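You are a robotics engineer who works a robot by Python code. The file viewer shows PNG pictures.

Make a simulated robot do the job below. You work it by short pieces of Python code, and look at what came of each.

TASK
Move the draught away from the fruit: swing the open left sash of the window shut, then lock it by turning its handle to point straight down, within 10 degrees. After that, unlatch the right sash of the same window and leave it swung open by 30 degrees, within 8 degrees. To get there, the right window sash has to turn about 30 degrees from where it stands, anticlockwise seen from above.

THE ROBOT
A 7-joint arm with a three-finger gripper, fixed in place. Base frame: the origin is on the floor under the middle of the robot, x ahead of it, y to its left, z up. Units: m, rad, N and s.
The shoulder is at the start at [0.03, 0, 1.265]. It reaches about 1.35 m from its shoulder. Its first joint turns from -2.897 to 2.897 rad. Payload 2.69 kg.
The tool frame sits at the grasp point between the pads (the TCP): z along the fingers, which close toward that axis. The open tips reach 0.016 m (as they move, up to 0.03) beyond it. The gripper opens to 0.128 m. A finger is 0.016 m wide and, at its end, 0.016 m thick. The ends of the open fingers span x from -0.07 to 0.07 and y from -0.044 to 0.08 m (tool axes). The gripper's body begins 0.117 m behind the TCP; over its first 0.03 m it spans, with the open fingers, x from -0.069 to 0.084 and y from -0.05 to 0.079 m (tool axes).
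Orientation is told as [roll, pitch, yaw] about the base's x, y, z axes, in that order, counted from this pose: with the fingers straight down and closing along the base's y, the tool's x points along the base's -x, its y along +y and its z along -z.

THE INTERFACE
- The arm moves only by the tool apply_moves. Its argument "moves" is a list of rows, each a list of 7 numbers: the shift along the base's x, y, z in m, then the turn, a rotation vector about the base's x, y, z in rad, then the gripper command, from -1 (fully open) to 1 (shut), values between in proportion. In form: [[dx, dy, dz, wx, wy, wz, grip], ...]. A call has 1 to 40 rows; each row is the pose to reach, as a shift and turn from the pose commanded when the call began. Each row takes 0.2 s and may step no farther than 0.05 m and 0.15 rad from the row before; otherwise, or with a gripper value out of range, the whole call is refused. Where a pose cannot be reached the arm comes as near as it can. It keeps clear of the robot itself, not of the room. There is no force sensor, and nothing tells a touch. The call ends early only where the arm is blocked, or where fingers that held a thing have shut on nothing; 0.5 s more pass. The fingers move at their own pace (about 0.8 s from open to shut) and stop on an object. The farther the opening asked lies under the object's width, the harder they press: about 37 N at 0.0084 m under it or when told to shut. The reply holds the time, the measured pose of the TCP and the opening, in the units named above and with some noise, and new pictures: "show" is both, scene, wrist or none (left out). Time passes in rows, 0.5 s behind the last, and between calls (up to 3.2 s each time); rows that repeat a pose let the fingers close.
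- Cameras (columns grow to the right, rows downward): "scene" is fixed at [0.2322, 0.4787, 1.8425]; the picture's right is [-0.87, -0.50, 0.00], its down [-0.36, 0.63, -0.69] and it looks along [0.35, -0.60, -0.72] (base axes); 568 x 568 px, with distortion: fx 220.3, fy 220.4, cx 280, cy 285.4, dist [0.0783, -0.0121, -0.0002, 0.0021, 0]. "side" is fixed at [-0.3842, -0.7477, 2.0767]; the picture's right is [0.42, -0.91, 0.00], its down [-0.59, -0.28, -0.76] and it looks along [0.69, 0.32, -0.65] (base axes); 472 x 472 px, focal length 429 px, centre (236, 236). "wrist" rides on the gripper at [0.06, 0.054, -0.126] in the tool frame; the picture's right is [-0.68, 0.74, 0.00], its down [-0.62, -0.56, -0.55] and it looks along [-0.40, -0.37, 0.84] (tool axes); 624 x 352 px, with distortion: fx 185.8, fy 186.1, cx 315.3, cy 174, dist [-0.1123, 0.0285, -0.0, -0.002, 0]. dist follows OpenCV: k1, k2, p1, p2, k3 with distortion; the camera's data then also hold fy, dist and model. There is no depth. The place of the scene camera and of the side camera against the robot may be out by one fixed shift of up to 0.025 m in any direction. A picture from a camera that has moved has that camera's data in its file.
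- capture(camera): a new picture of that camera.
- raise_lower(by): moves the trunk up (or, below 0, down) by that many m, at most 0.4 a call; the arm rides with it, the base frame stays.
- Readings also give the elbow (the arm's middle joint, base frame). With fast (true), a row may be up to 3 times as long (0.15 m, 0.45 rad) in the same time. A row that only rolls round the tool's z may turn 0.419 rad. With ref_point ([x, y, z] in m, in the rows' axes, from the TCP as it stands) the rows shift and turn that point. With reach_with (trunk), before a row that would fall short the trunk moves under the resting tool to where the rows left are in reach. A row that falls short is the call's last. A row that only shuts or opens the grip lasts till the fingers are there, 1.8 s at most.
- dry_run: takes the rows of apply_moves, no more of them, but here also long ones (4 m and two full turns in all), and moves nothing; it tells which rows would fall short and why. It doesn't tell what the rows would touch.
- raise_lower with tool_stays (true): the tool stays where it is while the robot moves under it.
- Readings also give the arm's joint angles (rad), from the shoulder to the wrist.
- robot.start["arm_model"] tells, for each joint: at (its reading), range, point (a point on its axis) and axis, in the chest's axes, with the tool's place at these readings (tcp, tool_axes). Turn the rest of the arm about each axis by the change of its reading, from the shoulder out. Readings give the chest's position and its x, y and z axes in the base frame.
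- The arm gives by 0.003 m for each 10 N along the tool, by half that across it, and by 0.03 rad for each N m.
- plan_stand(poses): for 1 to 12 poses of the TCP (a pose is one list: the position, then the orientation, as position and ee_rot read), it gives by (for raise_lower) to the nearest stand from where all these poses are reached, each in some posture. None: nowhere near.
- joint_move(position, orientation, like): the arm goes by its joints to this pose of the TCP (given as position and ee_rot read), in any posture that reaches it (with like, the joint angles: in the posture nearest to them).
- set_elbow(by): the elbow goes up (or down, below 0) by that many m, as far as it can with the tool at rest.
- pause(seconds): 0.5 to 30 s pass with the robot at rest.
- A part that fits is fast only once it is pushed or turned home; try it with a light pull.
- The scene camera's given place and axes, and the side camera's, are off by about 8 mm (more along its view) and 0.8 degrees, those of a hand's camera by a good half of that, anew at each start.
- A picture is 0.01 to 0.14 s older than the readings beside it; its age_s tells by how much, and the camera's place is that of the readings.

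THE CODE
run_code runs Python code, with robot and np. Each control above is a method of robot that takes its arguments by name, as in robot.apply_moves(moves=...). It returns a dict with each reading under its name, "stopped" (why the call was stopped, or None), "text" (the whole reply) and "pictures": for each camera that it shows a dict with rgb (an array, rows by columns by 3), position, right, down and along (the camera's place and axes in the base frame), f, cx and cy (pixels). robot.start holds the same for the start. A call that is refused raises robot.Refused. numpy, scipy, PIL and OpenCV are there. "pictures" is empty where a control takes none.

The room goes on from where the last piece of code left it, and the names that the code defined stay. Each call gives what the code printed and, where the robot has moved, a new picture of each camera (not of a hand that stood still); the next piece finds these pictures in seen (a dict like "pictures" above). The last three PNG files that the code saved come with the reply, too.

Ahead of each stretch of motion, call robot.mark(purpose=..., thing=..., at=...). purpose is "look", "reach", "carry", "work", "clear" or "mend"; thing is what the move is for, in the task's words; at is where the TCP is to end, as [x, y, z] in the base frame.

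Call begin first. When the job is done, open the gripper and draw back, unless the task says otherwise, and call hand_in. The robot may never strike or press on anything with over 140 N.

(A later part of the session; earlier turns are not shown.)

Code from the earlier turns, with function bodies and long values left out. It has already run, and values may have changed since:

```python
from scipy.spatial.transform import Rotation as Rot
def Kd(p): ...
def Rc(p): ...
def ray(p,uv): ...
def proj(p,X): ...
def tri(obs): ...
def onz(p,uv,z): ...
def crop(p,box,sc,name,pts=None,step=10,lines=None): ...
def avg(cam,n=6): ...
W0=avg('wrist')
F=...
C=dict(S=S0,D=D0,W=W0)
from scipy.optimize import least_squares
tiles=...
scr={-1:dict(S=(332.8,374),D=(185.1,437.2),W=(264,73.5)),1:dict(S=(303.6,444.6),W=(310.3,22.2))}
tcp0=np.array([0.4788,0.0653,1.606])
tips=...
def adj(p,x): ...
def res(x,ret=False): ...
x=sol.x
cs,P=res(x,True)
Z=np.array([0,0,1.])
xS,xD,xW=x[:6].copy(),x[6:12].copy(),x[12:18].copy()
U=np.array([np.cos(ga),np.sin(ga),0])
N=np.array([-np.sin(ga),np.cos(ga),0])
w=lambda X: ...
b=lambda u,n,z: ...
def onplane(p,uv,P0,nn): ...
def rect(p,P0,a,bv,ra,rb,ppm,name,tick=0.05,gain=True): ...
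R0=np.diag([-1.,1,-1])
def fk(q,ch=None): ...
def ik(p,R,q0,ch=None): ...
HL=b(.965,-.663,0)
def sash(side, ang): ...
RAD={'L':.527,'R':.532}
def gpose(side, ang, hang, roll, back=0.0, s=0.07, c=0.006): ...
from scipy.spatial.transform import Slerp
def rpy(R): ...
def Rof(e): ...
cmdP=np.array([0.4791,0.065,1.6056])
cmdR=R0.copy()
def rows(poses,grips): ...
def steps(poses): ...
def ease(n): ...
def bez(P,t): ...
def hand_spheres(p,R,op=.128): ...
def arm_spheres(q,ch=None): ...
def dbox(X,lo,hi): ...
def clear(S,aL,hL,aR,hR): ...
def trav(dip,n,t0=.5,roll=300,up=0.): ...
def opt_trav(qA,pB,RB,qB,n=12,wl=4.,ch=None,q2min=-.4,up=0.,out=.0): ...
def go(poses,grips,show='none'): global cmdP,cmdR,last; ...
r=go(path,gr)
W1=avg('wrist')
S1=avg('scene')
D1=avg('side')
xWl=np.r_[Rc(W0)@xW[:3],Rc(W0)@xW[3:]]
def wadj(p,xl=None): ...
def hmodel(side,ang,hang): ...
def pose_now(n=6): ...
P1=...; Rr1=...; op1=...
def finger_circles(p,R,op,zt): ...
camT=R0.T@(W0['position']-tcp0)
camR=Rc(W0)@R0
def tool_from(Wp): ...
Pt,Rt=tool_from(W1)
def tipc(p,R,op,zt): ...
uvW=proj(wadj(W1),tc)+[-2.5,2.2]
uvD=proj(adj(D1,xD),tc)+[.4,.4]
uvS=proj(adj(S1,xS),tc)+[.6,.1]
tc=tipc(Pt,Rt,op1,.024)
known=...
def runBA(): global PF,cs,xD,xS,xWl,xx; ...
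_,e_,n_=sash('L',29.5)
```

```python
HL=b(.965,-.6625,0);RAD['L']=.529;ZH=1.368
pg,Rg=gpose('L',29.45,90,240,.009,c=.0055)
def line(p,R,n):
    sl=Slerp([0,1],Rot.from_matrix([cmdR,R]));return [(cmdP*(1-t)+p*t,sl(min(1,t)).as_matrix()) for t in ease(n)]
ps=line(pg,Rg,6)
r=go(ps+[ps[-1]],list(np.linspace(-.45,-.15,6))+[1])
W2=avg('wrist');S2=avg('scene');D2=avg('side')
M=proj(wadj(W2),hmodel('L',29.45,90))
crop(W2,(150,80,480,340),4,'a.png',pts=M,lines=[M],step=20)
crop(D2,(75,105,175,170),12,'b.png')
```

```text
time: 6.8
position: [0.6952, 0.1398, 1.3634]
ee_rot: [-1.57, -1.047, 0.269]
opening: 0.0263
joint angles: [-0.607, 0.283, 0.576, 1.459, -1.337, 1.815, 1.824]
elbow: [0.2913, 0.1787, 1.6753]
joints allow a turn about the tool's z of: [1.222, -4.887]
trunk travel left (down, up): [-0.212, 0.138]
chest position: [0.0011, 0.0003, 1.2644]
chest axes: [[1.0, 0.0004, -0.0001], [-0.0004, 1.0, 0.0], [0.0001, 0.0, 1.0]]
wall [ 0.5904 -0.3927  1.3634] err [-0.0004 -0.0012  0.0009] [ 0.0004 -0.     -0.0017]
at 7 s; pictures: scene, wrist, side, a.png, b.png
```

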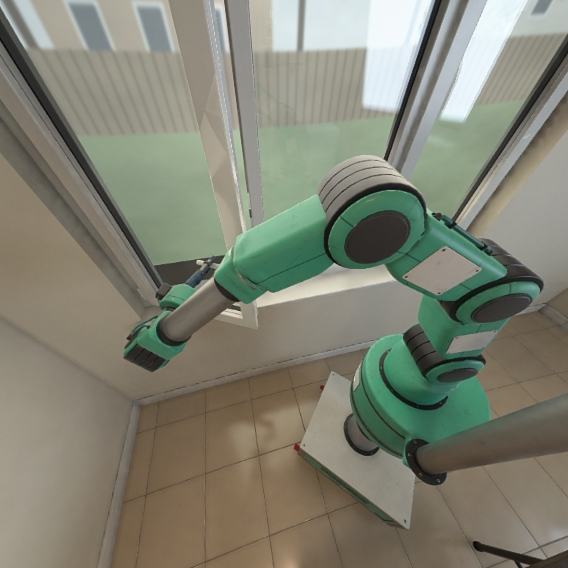

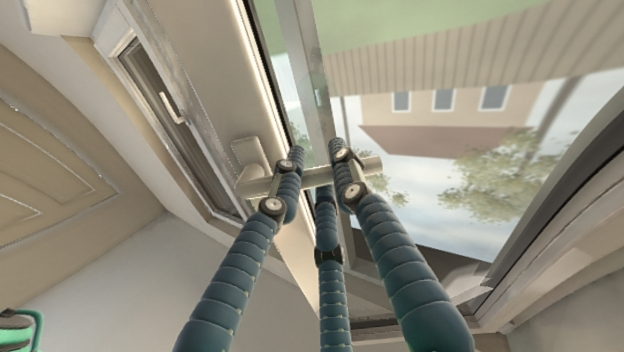

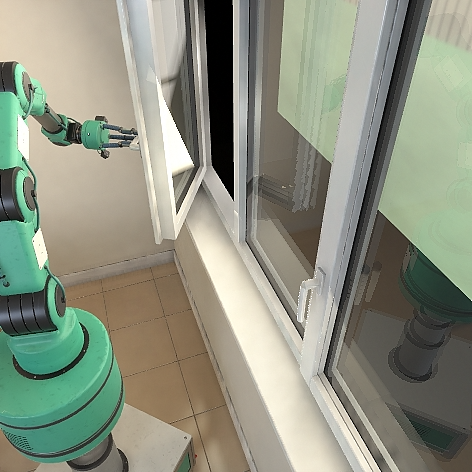

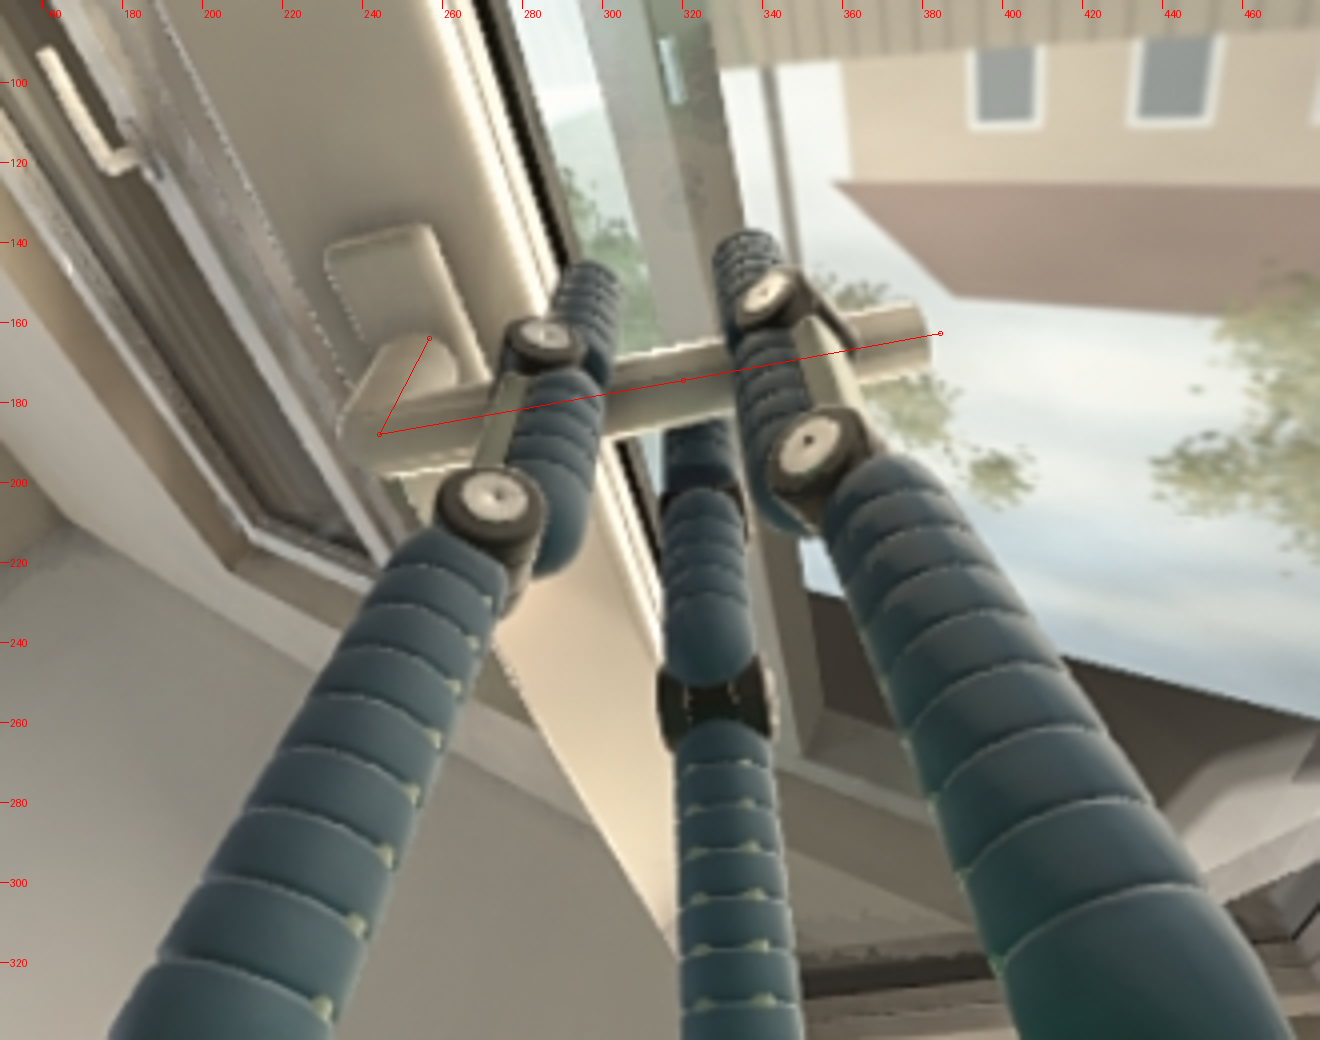

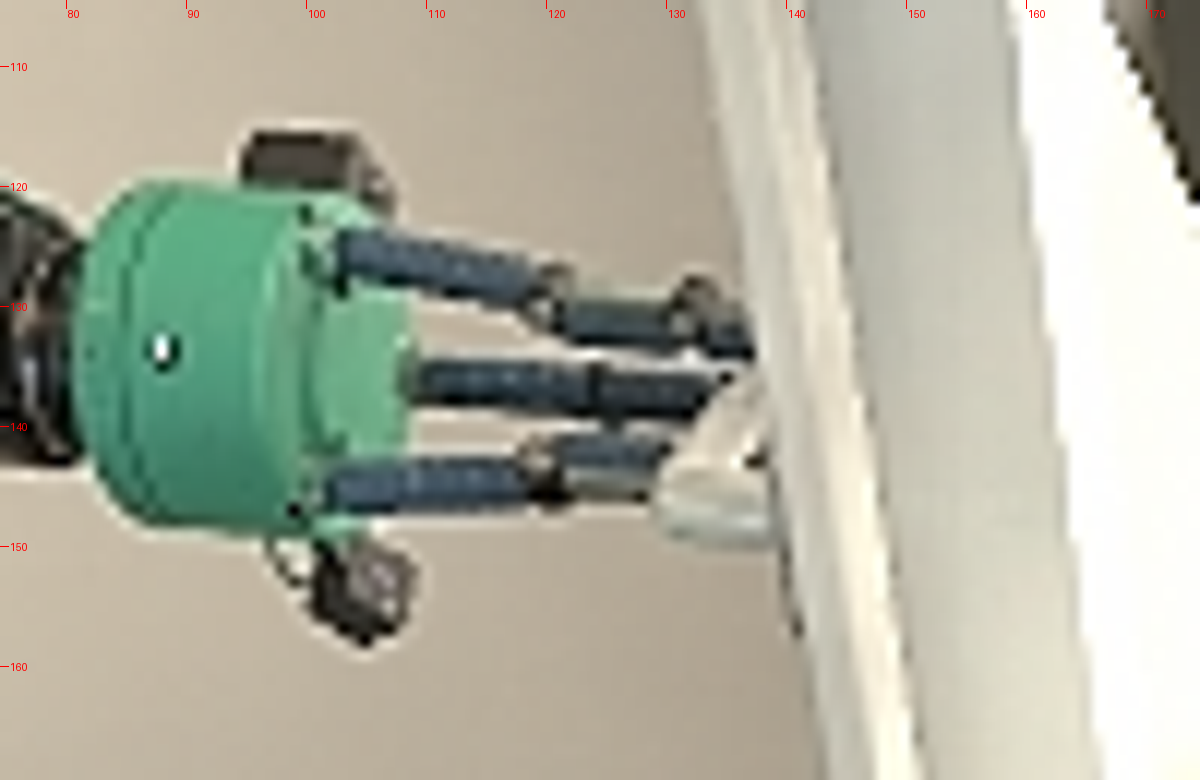

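```python
gL=lambda a,h,back=.009:gpose('L',a,h,240,back,c=.0055)
aend=-.2
ps=[gL(29.45+(aend-29.45)*t,90) for t in ease(18)]
print(steps(ps))
robot.mark(purpose='work',thing='left sash',at=[float(v) for v in ps[-1][0]])
r=go(ps,1)
W3=avg('wrist');S3=avg('scene');D3=avg('side')
Pt,Rt=tool_from(W3);print(w(Pt-cmdP),w(Rot.from_matrix(Rt@cmdR.T).as_rotvec()))
M=proj(wadj(W3),hmodel('L',0,90))
crop(W3,(150,80,480,340),4,'a.png',pts=M,lines=[M],step=20)
rect(adj(D3,xD),Z*.971,U,N,(1.05,-.4),(-.85,-.45),1000,'b.png',.05)
crop(D3,(170,110,290,270),7,'c.png')
```

```text
(np.float64(0.01983711352932037), 0.042946711185990825)
time: 10.6
position: [0.7899, -0.074, 1.3619]
ee_rot: [-1.577, -1.048, 0.802]
opening: 0.0255
joint angles: [-0.213, 0.003, 0.689, 1.754, -2.042, 1.211, 2.011]
elbow: [0.2388, 0.0434, 1.7223]
joints allow a turn about the tool's z of: [1.047, -5.061]
trunk travel left (down, up): [-0.212, 0.138]
chest position: [0.0009, 0.0004, 1.2644]
chest axes: [[1.0, 0.0004, 0.0001], [-0.0004, 1.0, -0.0001], [-0.0001, 0.0001, 1.0]]
wall [ 0.5062 -0.6109  1.3619] err [ 0.0004  0.0012 -0.0006] [-0.0031 -0.0008  0.0077]
[0.0004 0.0023 0.0007] [-0.002   0.0005  0.0102]
at 11 s; pictures: scene, wrist, side, a.png, b.png, c.png
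```

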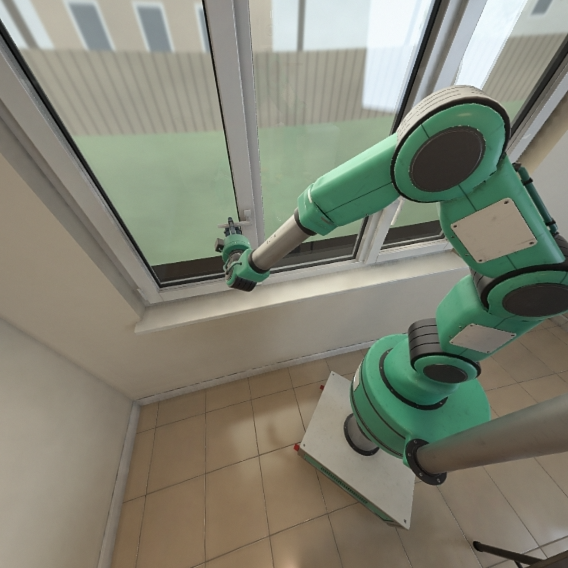

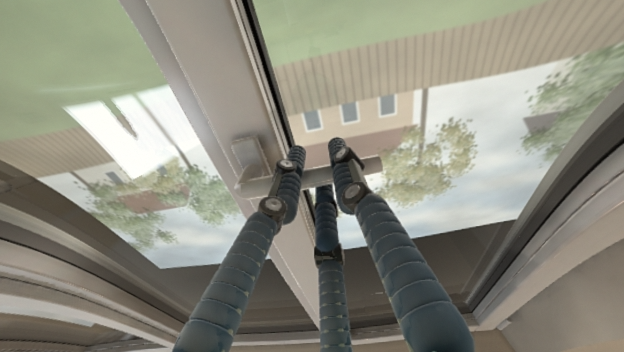

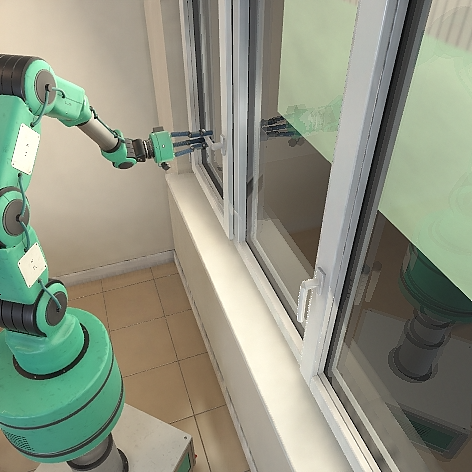

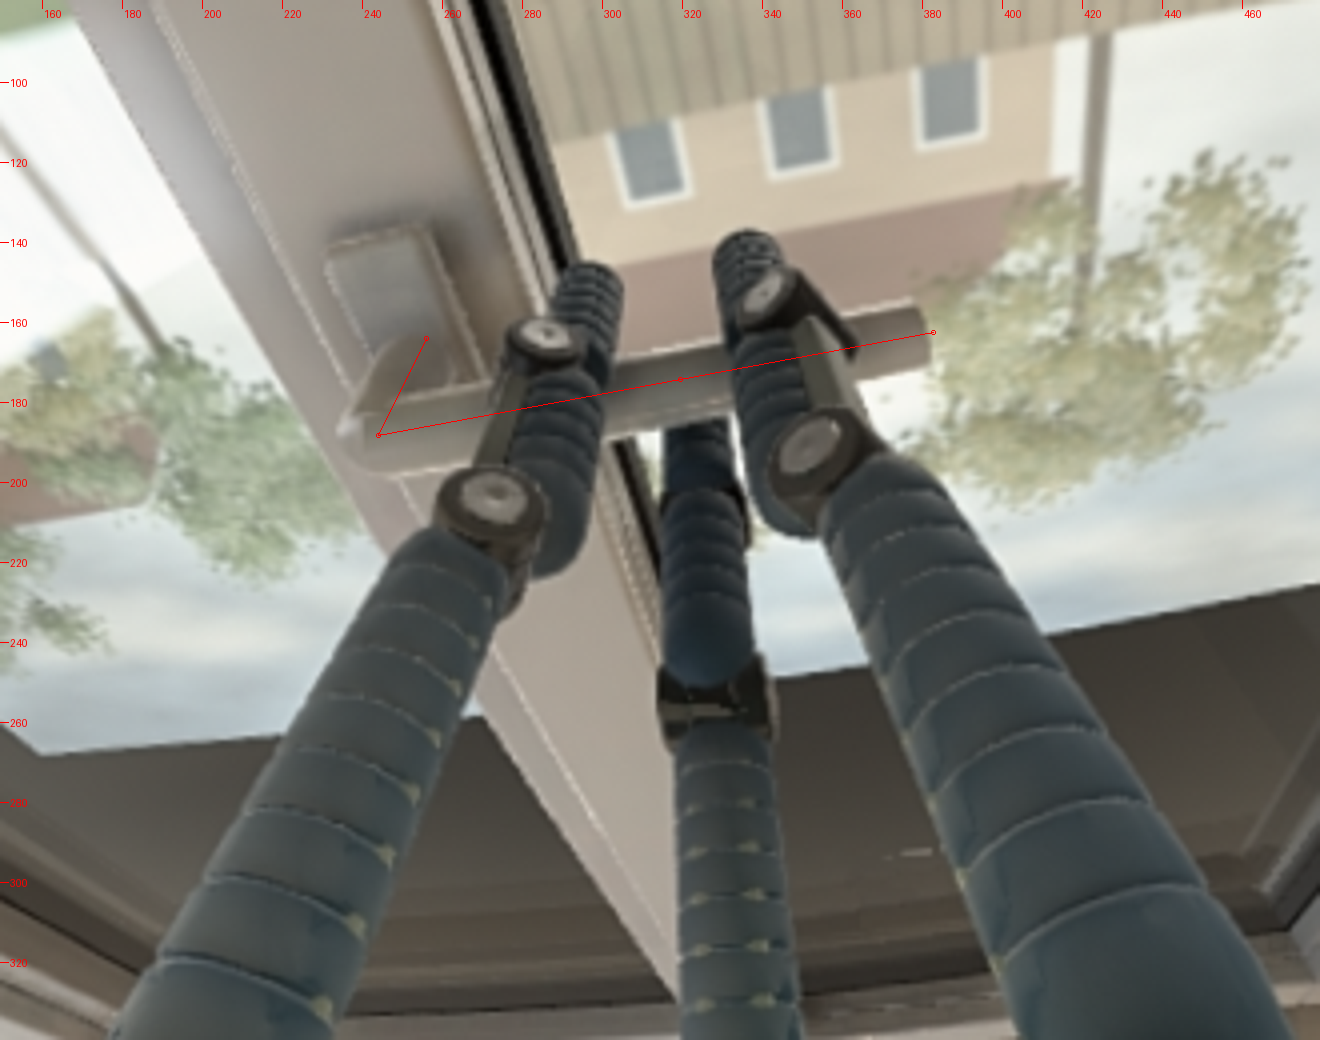

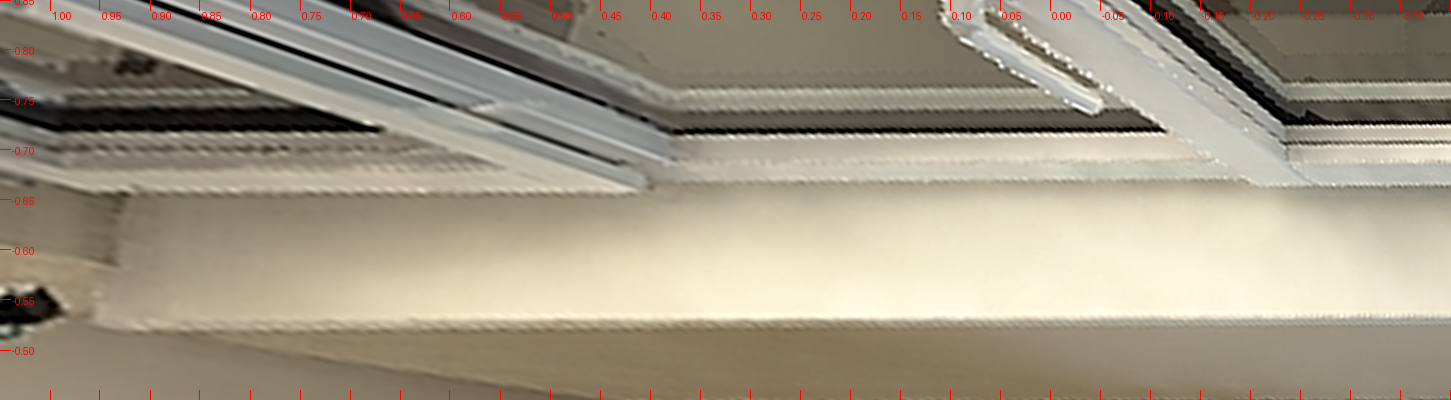

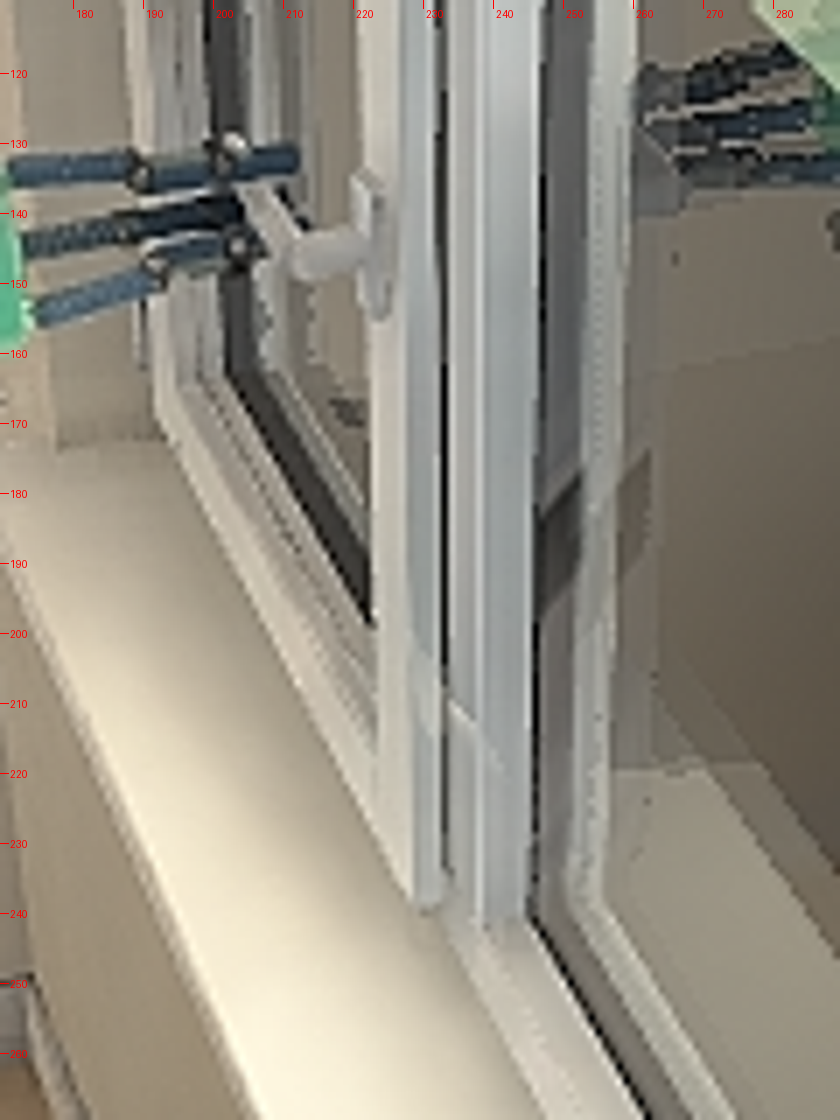

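```python
from scipy.ndimage import map_coordinates,gaussian_filter1d
def sample(p,X):
    uv=proj(p,X);g=np.array(p['rgb'],float).mean(2);return map_coordinates(g,[uv[:,1],uv[:,0]],order=1)
def edges(p,z,u0,u1,n0,n1,k=4):
    ns=np.arange(n0,n1,.0005);us=np.linspace(u0,u1,40)
    pr=np.mean([sample(p,[b(u,n,z) for n in ns]) for u in us],0);g=gaussian_filter1d(pr,2,order=1)
    idx=[i for i in range(1,len(g)-1) if abs(g[i])>=abs(g[i-1]) and abs(g[i])>abs(g[i+1])]
    idx=sorted(sorted(idx,key=lambda i:-abs(g[i]))[:k]);return [(round(float(ns[i]),4),round(float(g[i]),1)) for i in idx]
Dx=adj(D3,xD)
for u0 in(.82,.72,.62,.52,.43,.25,.1,-.1,-.36): print(u0,edges(Dx,.971,u0,u0+.08,-.68,-.64,2),'gasket',edges(Dx,.971,u0,u0+.08,-.745,-.705,3),'sill',edges(Dx,.971,u0,u0+.08,-.55,-.51,2))
Sx=adj(S3,xS)
for u0 in(.8,.7,.6,-.35,-.45,-.55,-.65): print(u0,edges(Sx,1.039,u0,u0+.06,-.71,-.67,1))
print('elbow L',w(onz(Dx,(212.5,146),1.369)),'plate top L',w(onz(Dx,(222,134.7),1.403)),'plate top R',w(onz(Dx,(321.5,270),1.403)))
print('hinge',w(onplane(Dx,(189.7,157),U*.965,U)))
for Wp in(W2,W3):
    Pt,Rt=tool_from(Wp);print(w(Pt),w(Rt[:,2]))
print(w(pg),w(Rg[:,2]),w(cmdP),w(cmdR[:,2]))
crop(D3,(205,0,265,250),5,'c.png')
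```

```text
0.82 [(-0.6785, 2.1), (-0.6585, -4.8)] gasket [(-0.743, -5.2), (-0.725, -2.1), (-0.7185, 10.5)] sill [(-0.529, -0.7), (-0.5205, -3.7)]
0.72 [(-0.6785, 1.9), (-0.6585, -4.6)] gasket [(-0.7425, -6.3), (-0.725, -2.2), (-0.7185, 11.6)] sill [(-0.53, -2.0), (-0.5205, -3.7)]
0.62 [(-0.678, 1.5), (-0.658, -5.4)] gasket [(-0.725, -4.3), (-0.7185, 3.8), (-0.7125, -1.4)] sill [(-0.53, -2.6), (-0.5215, -3.8)]
0.52 [(-0.6785, 1.2), (-0.6585, -4.7)] gasket [(-0.743, 1.0), (-0.738, -1.2), (-0.716, 1.5)] sill [(-0.5305, -4.4), (-0.522, -4.0)]
0.43 [(-0.6675, 0.9), (-0.658, -5.2)] gasket [(-0.743, 0.9), (-0.7395, 1.1), (-0.714, -1.3)] sill [(-0.531, -5.6), (-0.522, -3.6)]
0.25 [(-0.6695, -3.3), (-0.657, 0.7)] gasket [(-0.74, -5.9), (-0.722, -6.6), (-0.7165, 16.3)] sill [(-0.531, -6.6), (-0.523, -3.0)]
0.1 [(-0.67, -4.2), (-0.653, 0.9)] gasket [(-0.741, -6.4), (-0.722, -6.4), (-0.717, 17.8)] sill [(-0.5305, -6.3), (-0.5235, -2.7)]
-0.1 [(-0.671, -3.5), (-0.6555, 1.0)] gasket [(-0.7415, -5.9), (-0.723, -6.9), (-0.718, 21.0)] sill [(-0.5315, -5.3), (-0.5245, -2.3)]
-0.36 [(-0.665, -7.4), (-0.6605, 1.1)] gasket [(-0.7255, 22.5), (-0.71, -9.1), (-0.7065, 10.0)] sill [(-0.533, -5.7), (-0.526, -2.6)]
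0.8 [(-0.6855, 4.6)]
0.7 [(-0.685, 4.7)]
0.6 [(-0.685, 4.9)]
-0.35 [(-0.689, 5.8)]
-0.45 [(-0.6885, 5.8)]
-0.55 [(-0.691, 6.0)]
-0.65 [(-0.689, 5.1)]
elbow L [ 0.433  -0.6175  1.369 ] plate top L [ 0.4349 -0.6521  1.403 ] plate top R [-0.2346 -0.6599  1.403 ]
hinge [ 0.965  -0.6554  1.0316]
[ 0.5901 -0.392   1.3639] [-0.4902 -0.8716 -0.0005]
[ 0.5062 -0.6098  1.3632] [ 0.0137 -0.9999  0.002 ]
[ 0.5909 -0.3915  1.3625] [-0.4917 -0.8708  0.    ] [ 0.5058 -0.6121  1.3625] [ 0.0035 -1.      0.    ]
at 11 s; pictures: c.png
```

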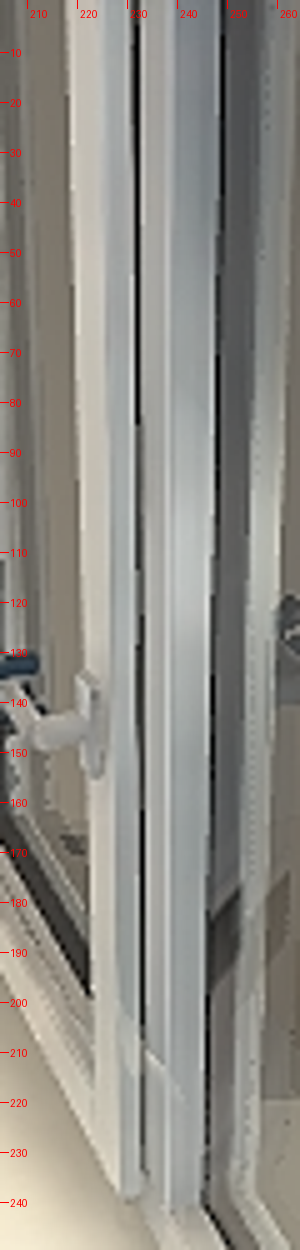

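```python
def gLp(h,push=.0068,back=.009):
    p,R=gL(0,h,back);return p-N*push,R
ps=line(*gLp(90),2)
robot.mark(purpose='work',thing='left sash',at=[float(v) for v in ps[-1][0]])
r=go(ps,1)
W4=avg('wrist');D4=avg('side')
Pt,Rt=tool_from(W4);print(w(Pt),w(Pt-cmdP),w(Rot.from_matrix(Rt@cmdR.T).as_rotvec()))
Dx=adj(D4,xD)
for u0 in(.82,.72,.62,.52,.43,-.36): print(u0,edges(Dx,.971,u0,u0+.08,-.68,-.64,1))
M=proj(wadj(W4),hmodel('L',0,90))
crop(W4,(150,80,480,340),4,'a.png',pts=M,lines=[M],step=20)
crop(D4,(170,110,290,270),7,'c.png')
```

```text
time: 11.1
position: [0.7899, -0.076, 1.3632]
ee_rot: [-1.577, -1.048, 0.805]
opening: 0.0255
joint angles: [-0.208, 0.005, 0.689, 1.751, -2.047, 1.208, 2.011]
elbow: [0.2361, 0.04, 1.7239]
joints allow a turn about the tool's z of: [1.047, -5.061]
trunk travel left (down, up): [-0.212, 0.138]
chest position: [0.0006, 0.0005, 1.2644]
chest axes: [[1.0, 0.0004, 0.0003], [-0.0004, 1.0, -0.0001], [-0.0003, 0.0001, 1.0]]
wall [ 0.5048 -0.6123  1.3632] err [-0.0012  0.005   0.0007] [-0.0031 -0.0008  0.0142]
[ 0.5051 -0.6125  1.3645] [-0.0009  0.0048  0.002 ] [-0.005  -0.0022  0.0154]
0.82 [(-0.6595, -4.8)]
0.72 [(-0.6595, -4.9)]
0.62 [(-0.66, -5.2)]
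0.52 [(-0.6605, -4.5)]
0.43 [(-0.6615, -4.3)]
-0.36 [(-0.665, -7.4)]
at 11 s; pictures: scene, wrist, side, a.png, c.png
```

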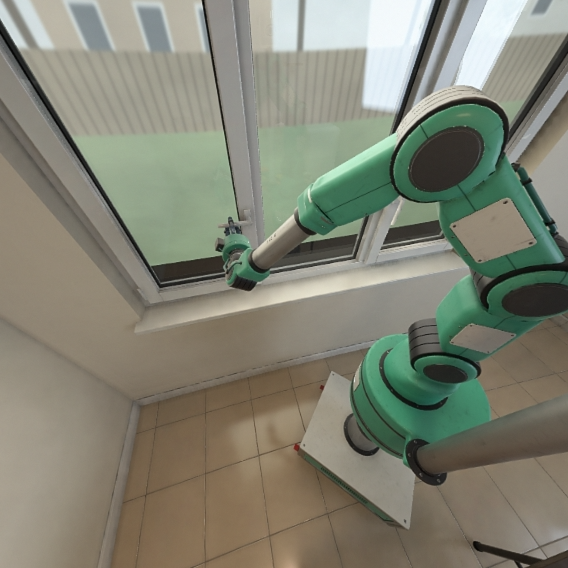

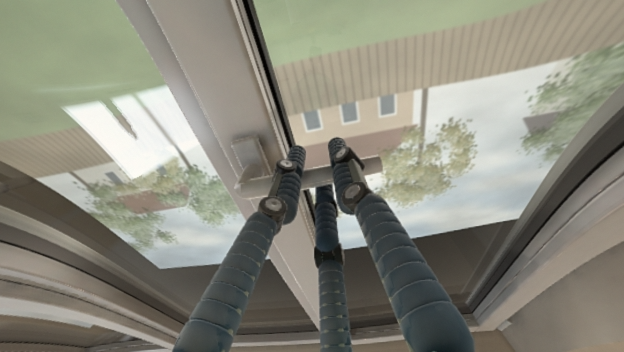

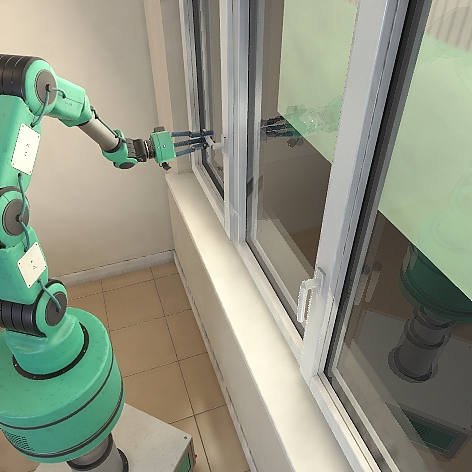

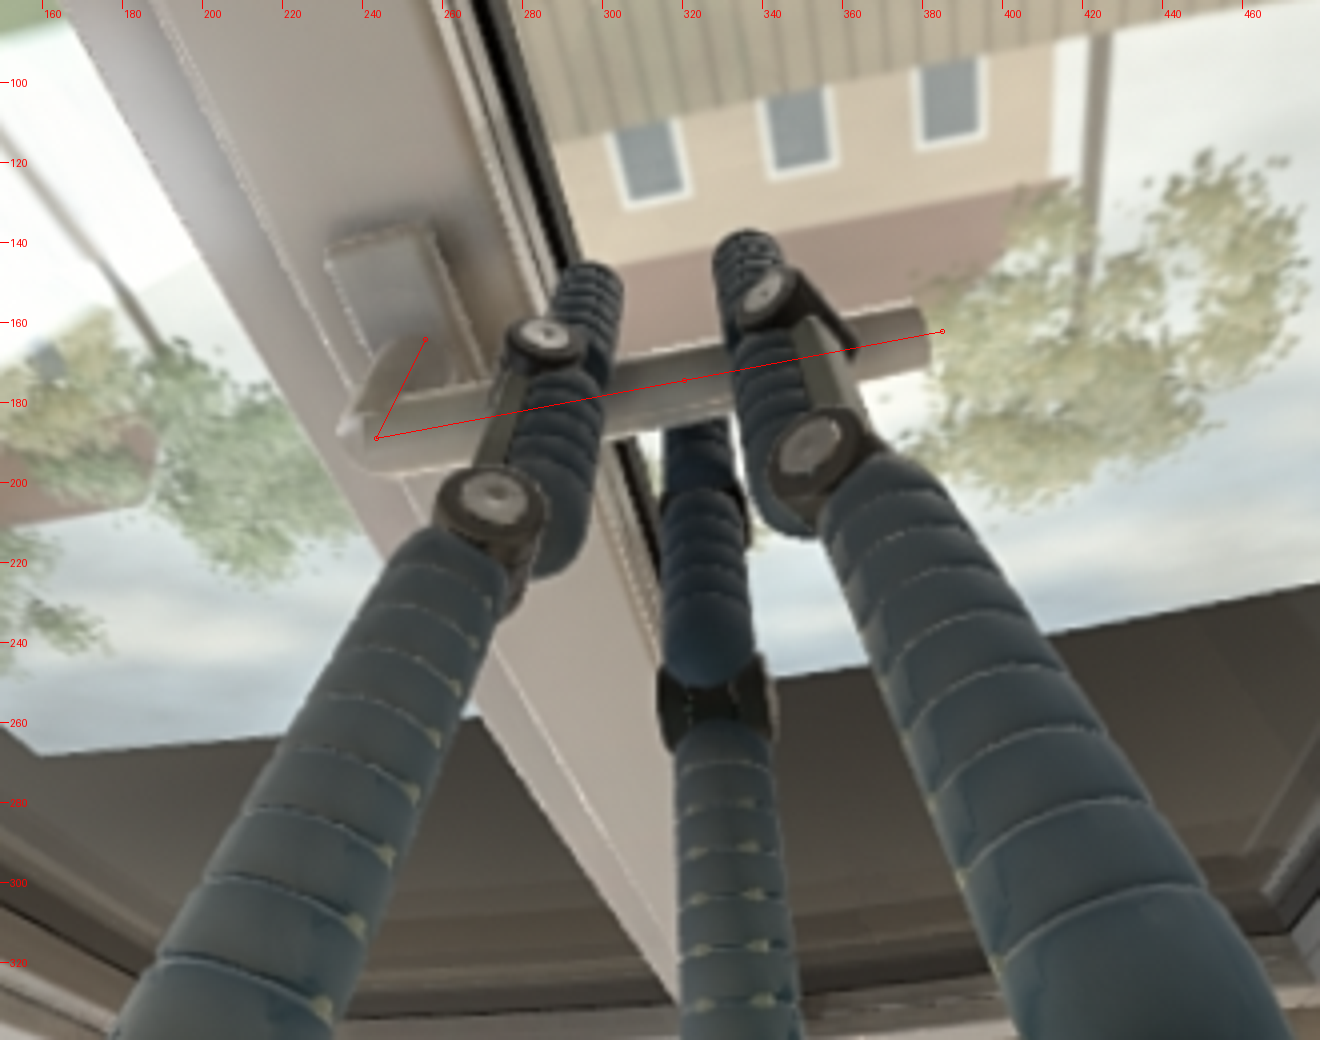

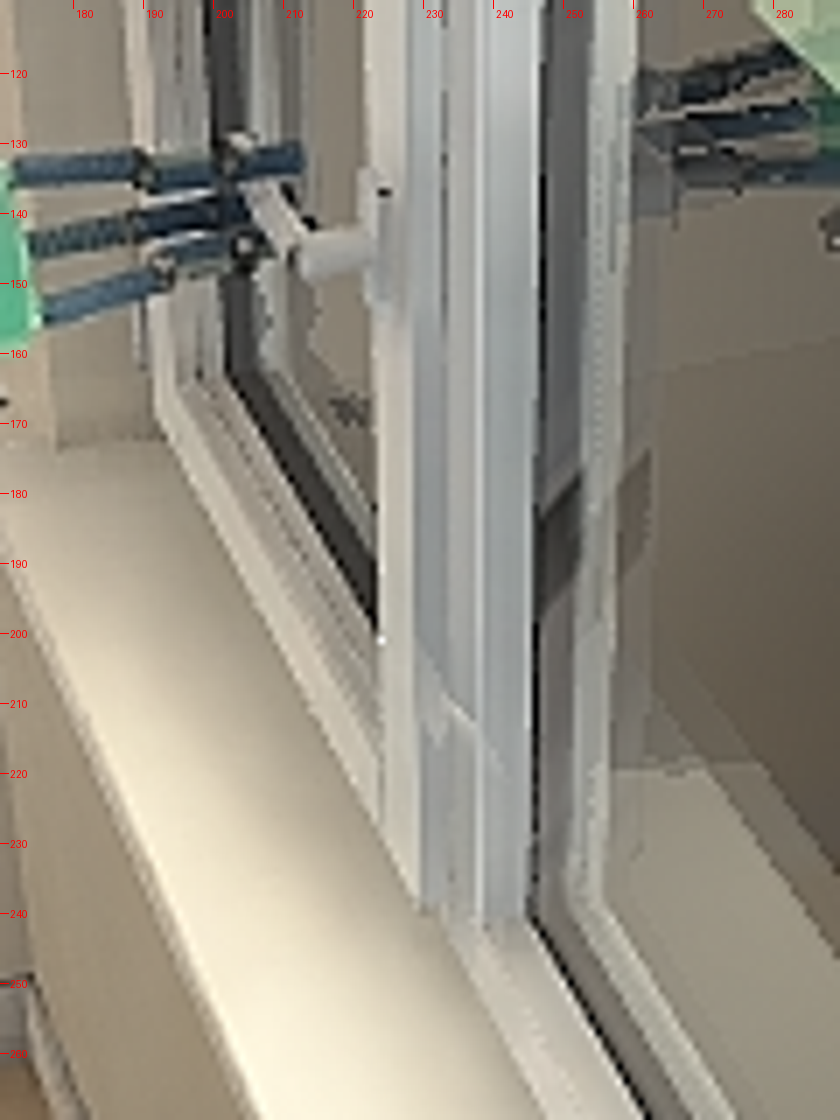

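```python
ps=[]
for t in ease(18):
    p,R=gLp(90*(1-t),push=.0068-.0012*t);ps.append((p-U*.0008*t,R))
print(steps(ps),robot.dry_run(moves=rows(ps,1))['text'])
robot.mark(purpose='work',thing='handle of the left sash',at=[float(v) for v in ps[-1][0]])
r=go(ps,1)
W5=avg('wrist');D5=avg('side');S5=avg('scene')
Pt,Rt=tool_from(W5);print(w(Pt),w(Pt-cmdP),w(Rot.from_matrix(Rt@cmdR.T).as_rotvec()))
Dx=adj(D5,xD)
for u0 in(.82,.62,.43,-.36): print(u0,edges(Dx,.971,u0,u0+.08,-.68,-.64,1))
M=proj(wadj(W5),hmodel('L',0,0))
crop(W5,(150,80,480,340),4,'a.png',pts=M,lines=[M],step=20)
crop(D5,(170,110,290,270),7,'c.png')
```

```text
(np.float64(0.009200720897150983), 0.13036101203167524) every row is in reach
time: 15.0
position: [0.7404, -0.1273, 1.2971]
ee_rot: [-1.57, 0.496, 0.796]
opening: 0.026
joint angles: [-0.131, 0.075, 0.613, 1.953, -2.176, 1.271, 0.67]
elbow: [0.2581, 0.0296, 1.7226]
joints allow a turn about the tool's z of: [2.443, -3.665]
trunk travel left (down, up): [-0.212, 0.138]
chest position: [0.0002, -0.0003, 1.2641]
chest axes: [[1.0, 0.0004, -0.0004], [-0.0004, 1.0, -0.0005], [0.0004, 0.0005, 1.0]]
wall [ 0.4335 -0.6136  1.2971] err [ 0.0038  0.0025 -0.0009] [ 0.0008 -0.0276  0.0102]
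[ 0.435  -0.6127  1.2975] [ 0.0053  0.0034 -0.0005] [ 0.0008 -0.0275  0.0129]
0.82 [(-0.6785, 2.5)]
0.62 [(-0.66, -5.4)]
0.43 [(-0.6615, -4.1)]
-0.36 [(-0.665, -7.4)]
at 17 s; pictures: scene, wrist, side, a.png, c.png
```

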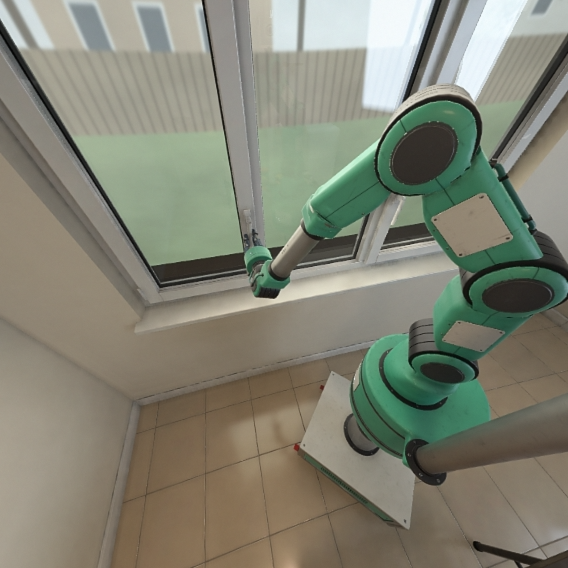

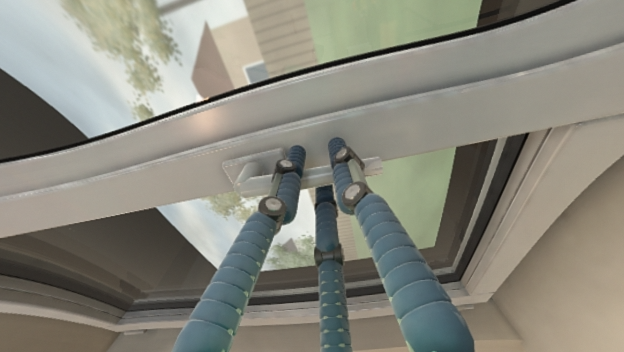

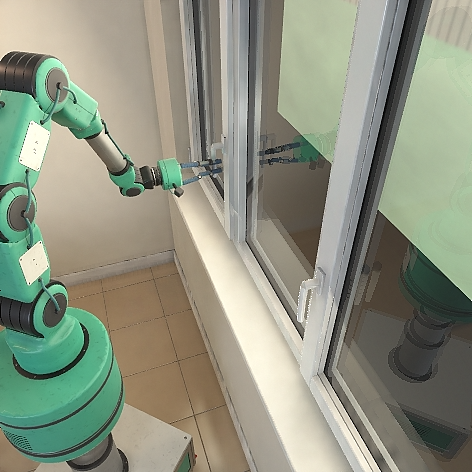

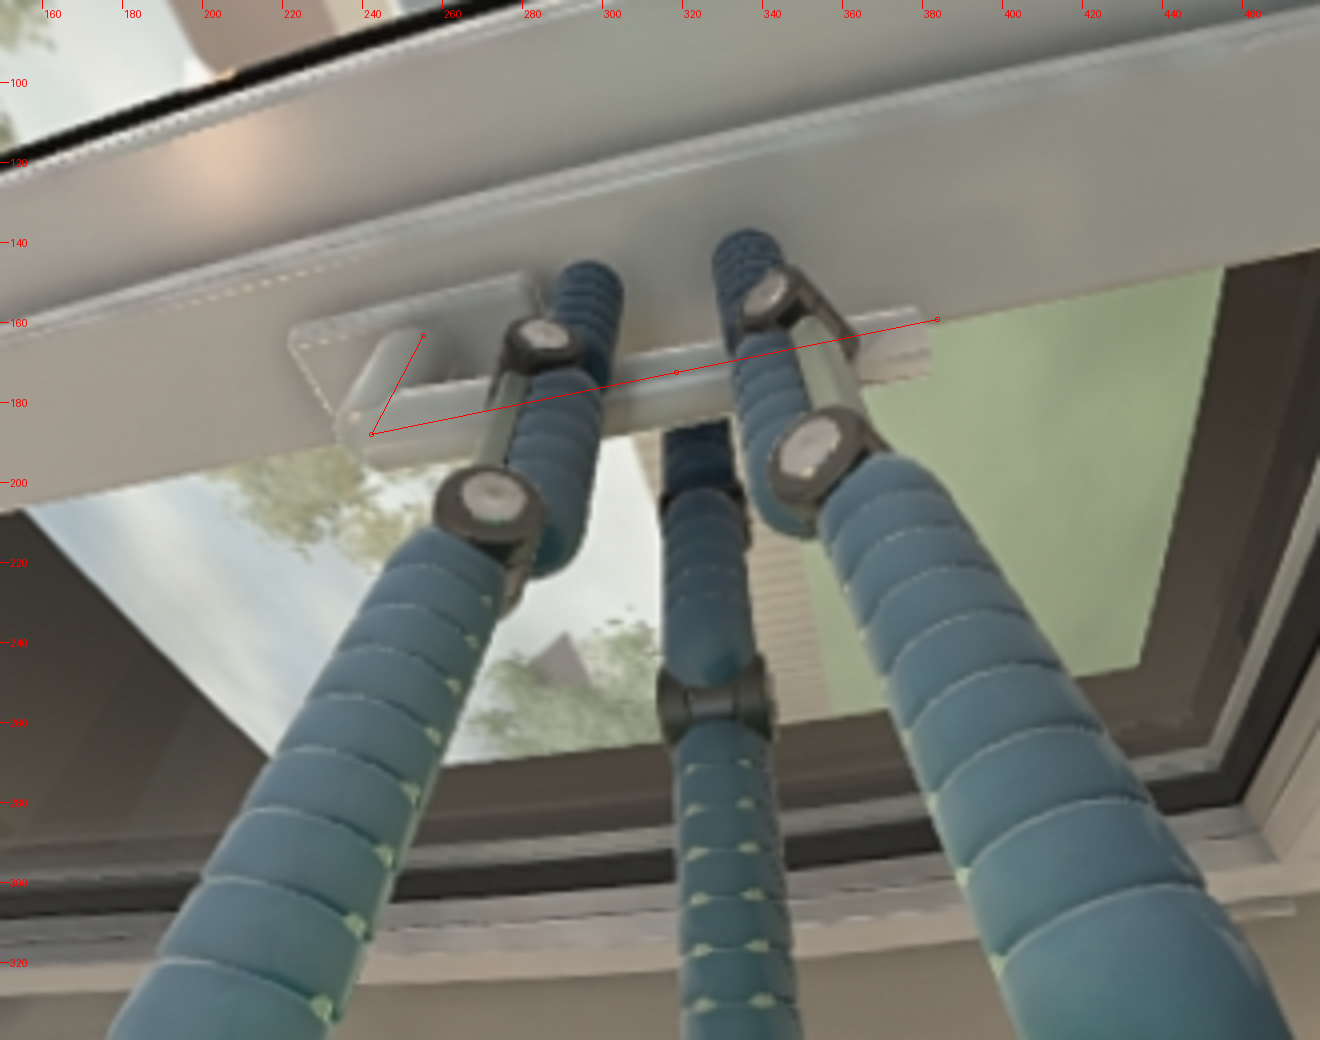

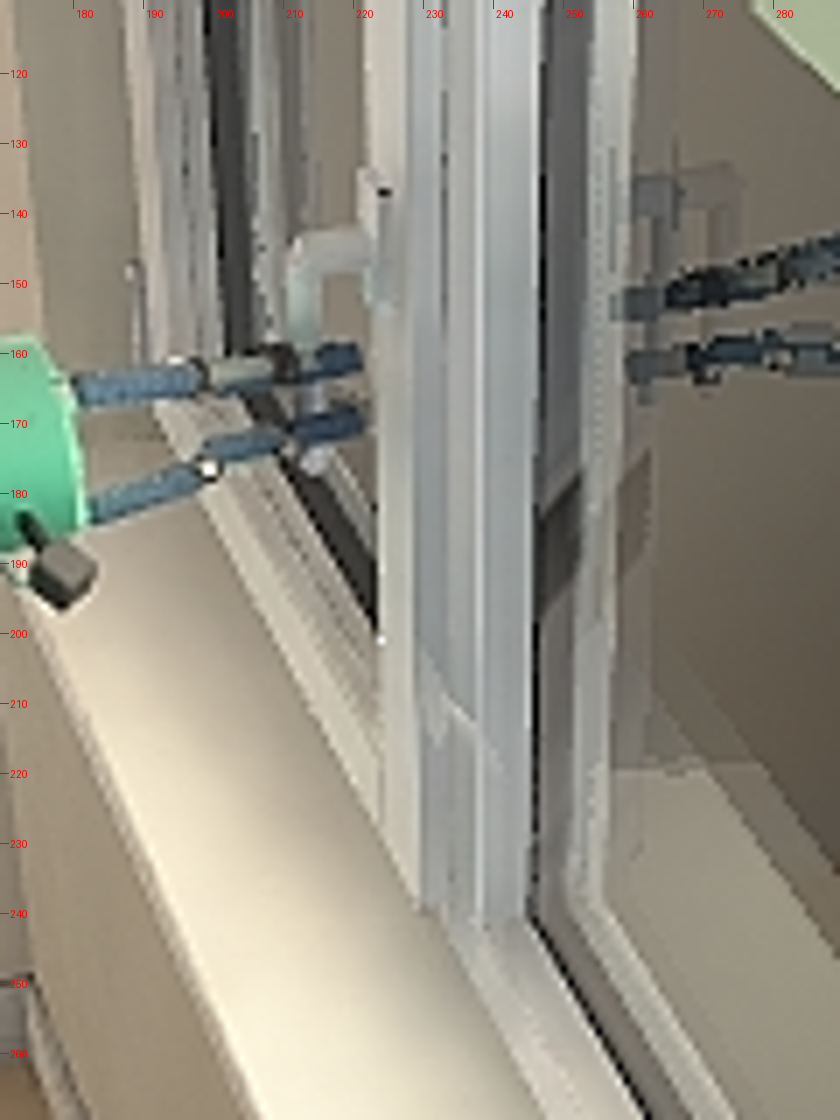

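```python
rect(wadj(W5),N*-.621,U,Z,(.52,.35),(1.43,1.21),4000,'a.png',.01)
qn=np.array(last['joint angles'])
# right sash geometry: mirror of the left one, wall turned by a further 0.2 deg
HR=b(-.7635,-.6675,0);RAD['R']=.5305
gR=lambda a,h,back=.009:gpose('R',a+.2,h,300,back,c=.0055)
print(w(hmodel('R',.2,0).T).T,w(PF['Relbow']),w(PF['Rtip']))
pA,RA=gL(0,0,.085);qA,e=ik(pA,RA,qn)
pB,RB=gR(0,0,.09);qB,e=ik(pB,RB,np.r_[1.6,-.2,.6,2.3,-.9,-1.3,-.8])
post=[gR(0,0),gR(0,45),gR(0,90),gR(15,90),gR(30,90),gR(30,90,.12)]
cands={}
for kw in(dict(q2min=-.35,out=-.015),dict(q2min=-.3,out=-.015,up=-.02),dict(q2min=-.4,out=-.01),dict(q2min=-.45,out=-.0)):
    Q=opt_trav(qA,pB,RB,qB,**kw);tp=[fk(q)[:2] for q in Q];cands[kw['q2min']]=Q
    print(kw,min(clear(hand_spheres(p,R,.09),0,0,0,0) for p,R in tp),Q[:,1].min(),robot.dry_run(moves=rows([(pA,RA)]+tp+post,-.45))['text'])
```

```text
[[-0.233  -0.6656  1.368 ]
 [-0.2332 -0.6226  1.368 ]
 [-0.2332 -0.6226  1.298 ]
 [-0.2332 -0.6226  1.244 ]] [-0.2325 -0.6229  1.3682] [-0.2335 -0.6243  1.2439]
{'q2min': -0.35, 'out': -0.015} 0.03218017082322484 -0.3598644359405941 every row is in reach
{'q2min': -0.3, 'out': -0.015, 'up': -0.02} 0.032165917544745334 -0.30963711901315777 every row is in reach
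{'q2min': -0.4, 'out': -0.01} 0.03361511303812048 -0.40912477754400595 every row is in reach
{'q2min': -0.45, 'out': -0.0} 0.036319705425000376 -0.45873882641782765 every row is in reach
at 17 s; pictures: scene, wrist, side, a.png
```

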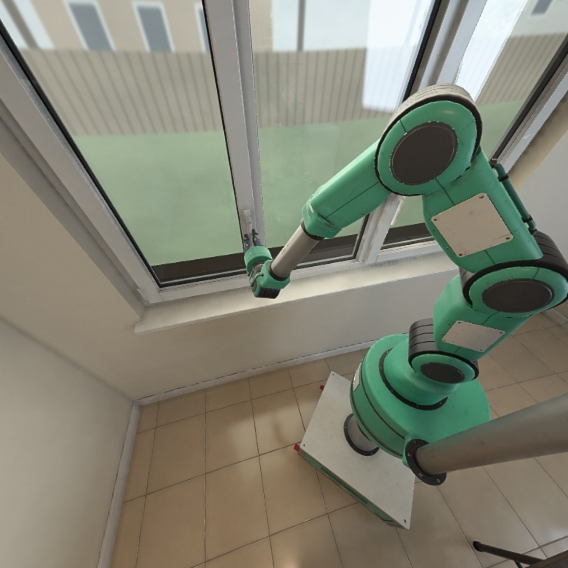

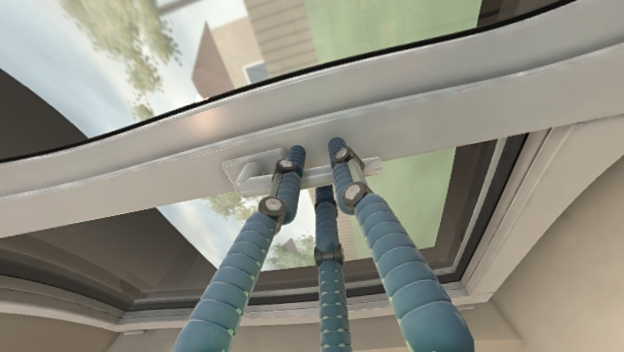

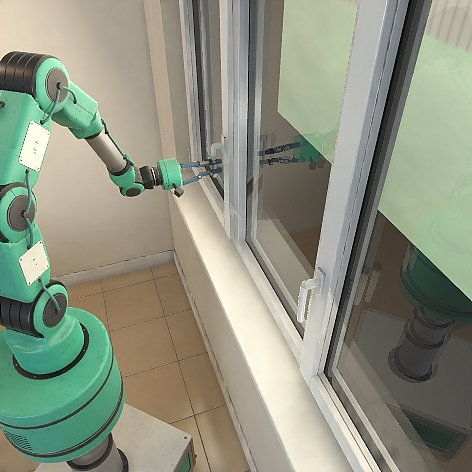

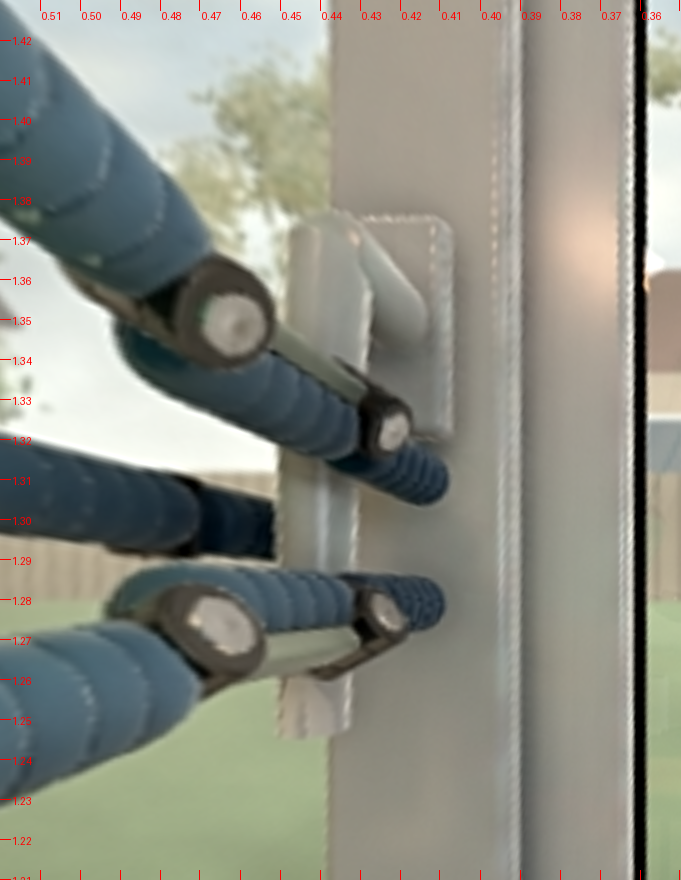

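```python
robot.mark(purpose='clear',thing='handle of the left sash',at=[float(v) for v in pA])
r=go([(cmdP.copy(),cmdR.copy())]+line(pA,RA,4),-.45)
W6=avg('wrist');D6=avg('side');S6=avg('scene')
Dx=adj(D6,xD)
for u0 in(.72,.62,.43,-.36): print(u0,edges(Dx,.971,u0,u0+.08,-.675,-.64,1))
rect(wadj(W6),N*-.621,U,Z,(.52,.35),(1.43,1.21),4000,'a.png',.01)
```

```text
time: 18.8
position: [0.6827, -0.0733, 1.2979]
ee_rot: [-1.57, 0.523, 0.788]
opening: 0.0925
joint angles: [-0.267, 0.019, 0.632, 2.039, -2.046, 1.353, 0.649]
elbow: [0.2291, 0.0549, 1.7337]
joints allow a turn about the tool's z of: [2.443, -3.665]
trunk travel left (down, up): [-0.212, 0.138]
chest position: [-0.0, 0.0004, 1.2671]
chest axes: [[1.0, 0.0004, 0.0], [-0.0004, 1.0, 0.0001], [0.0, -0.0001, 1.0]]
wall [ 0.4309 -0.5346  1.2979] err [ 0.0004 -0.0001 -0.0001] [ 0.0007 -0.0006  0.0022]
0.72 [(-0.6595, -5.1)]
0.62 [(-0.66, -5.2)]
0.43 [(-0.6615, -4.2)]
-0.36 [(-0.665, -7.2)]
at 19 s; pictures: scene, wrist, side, a.png
```

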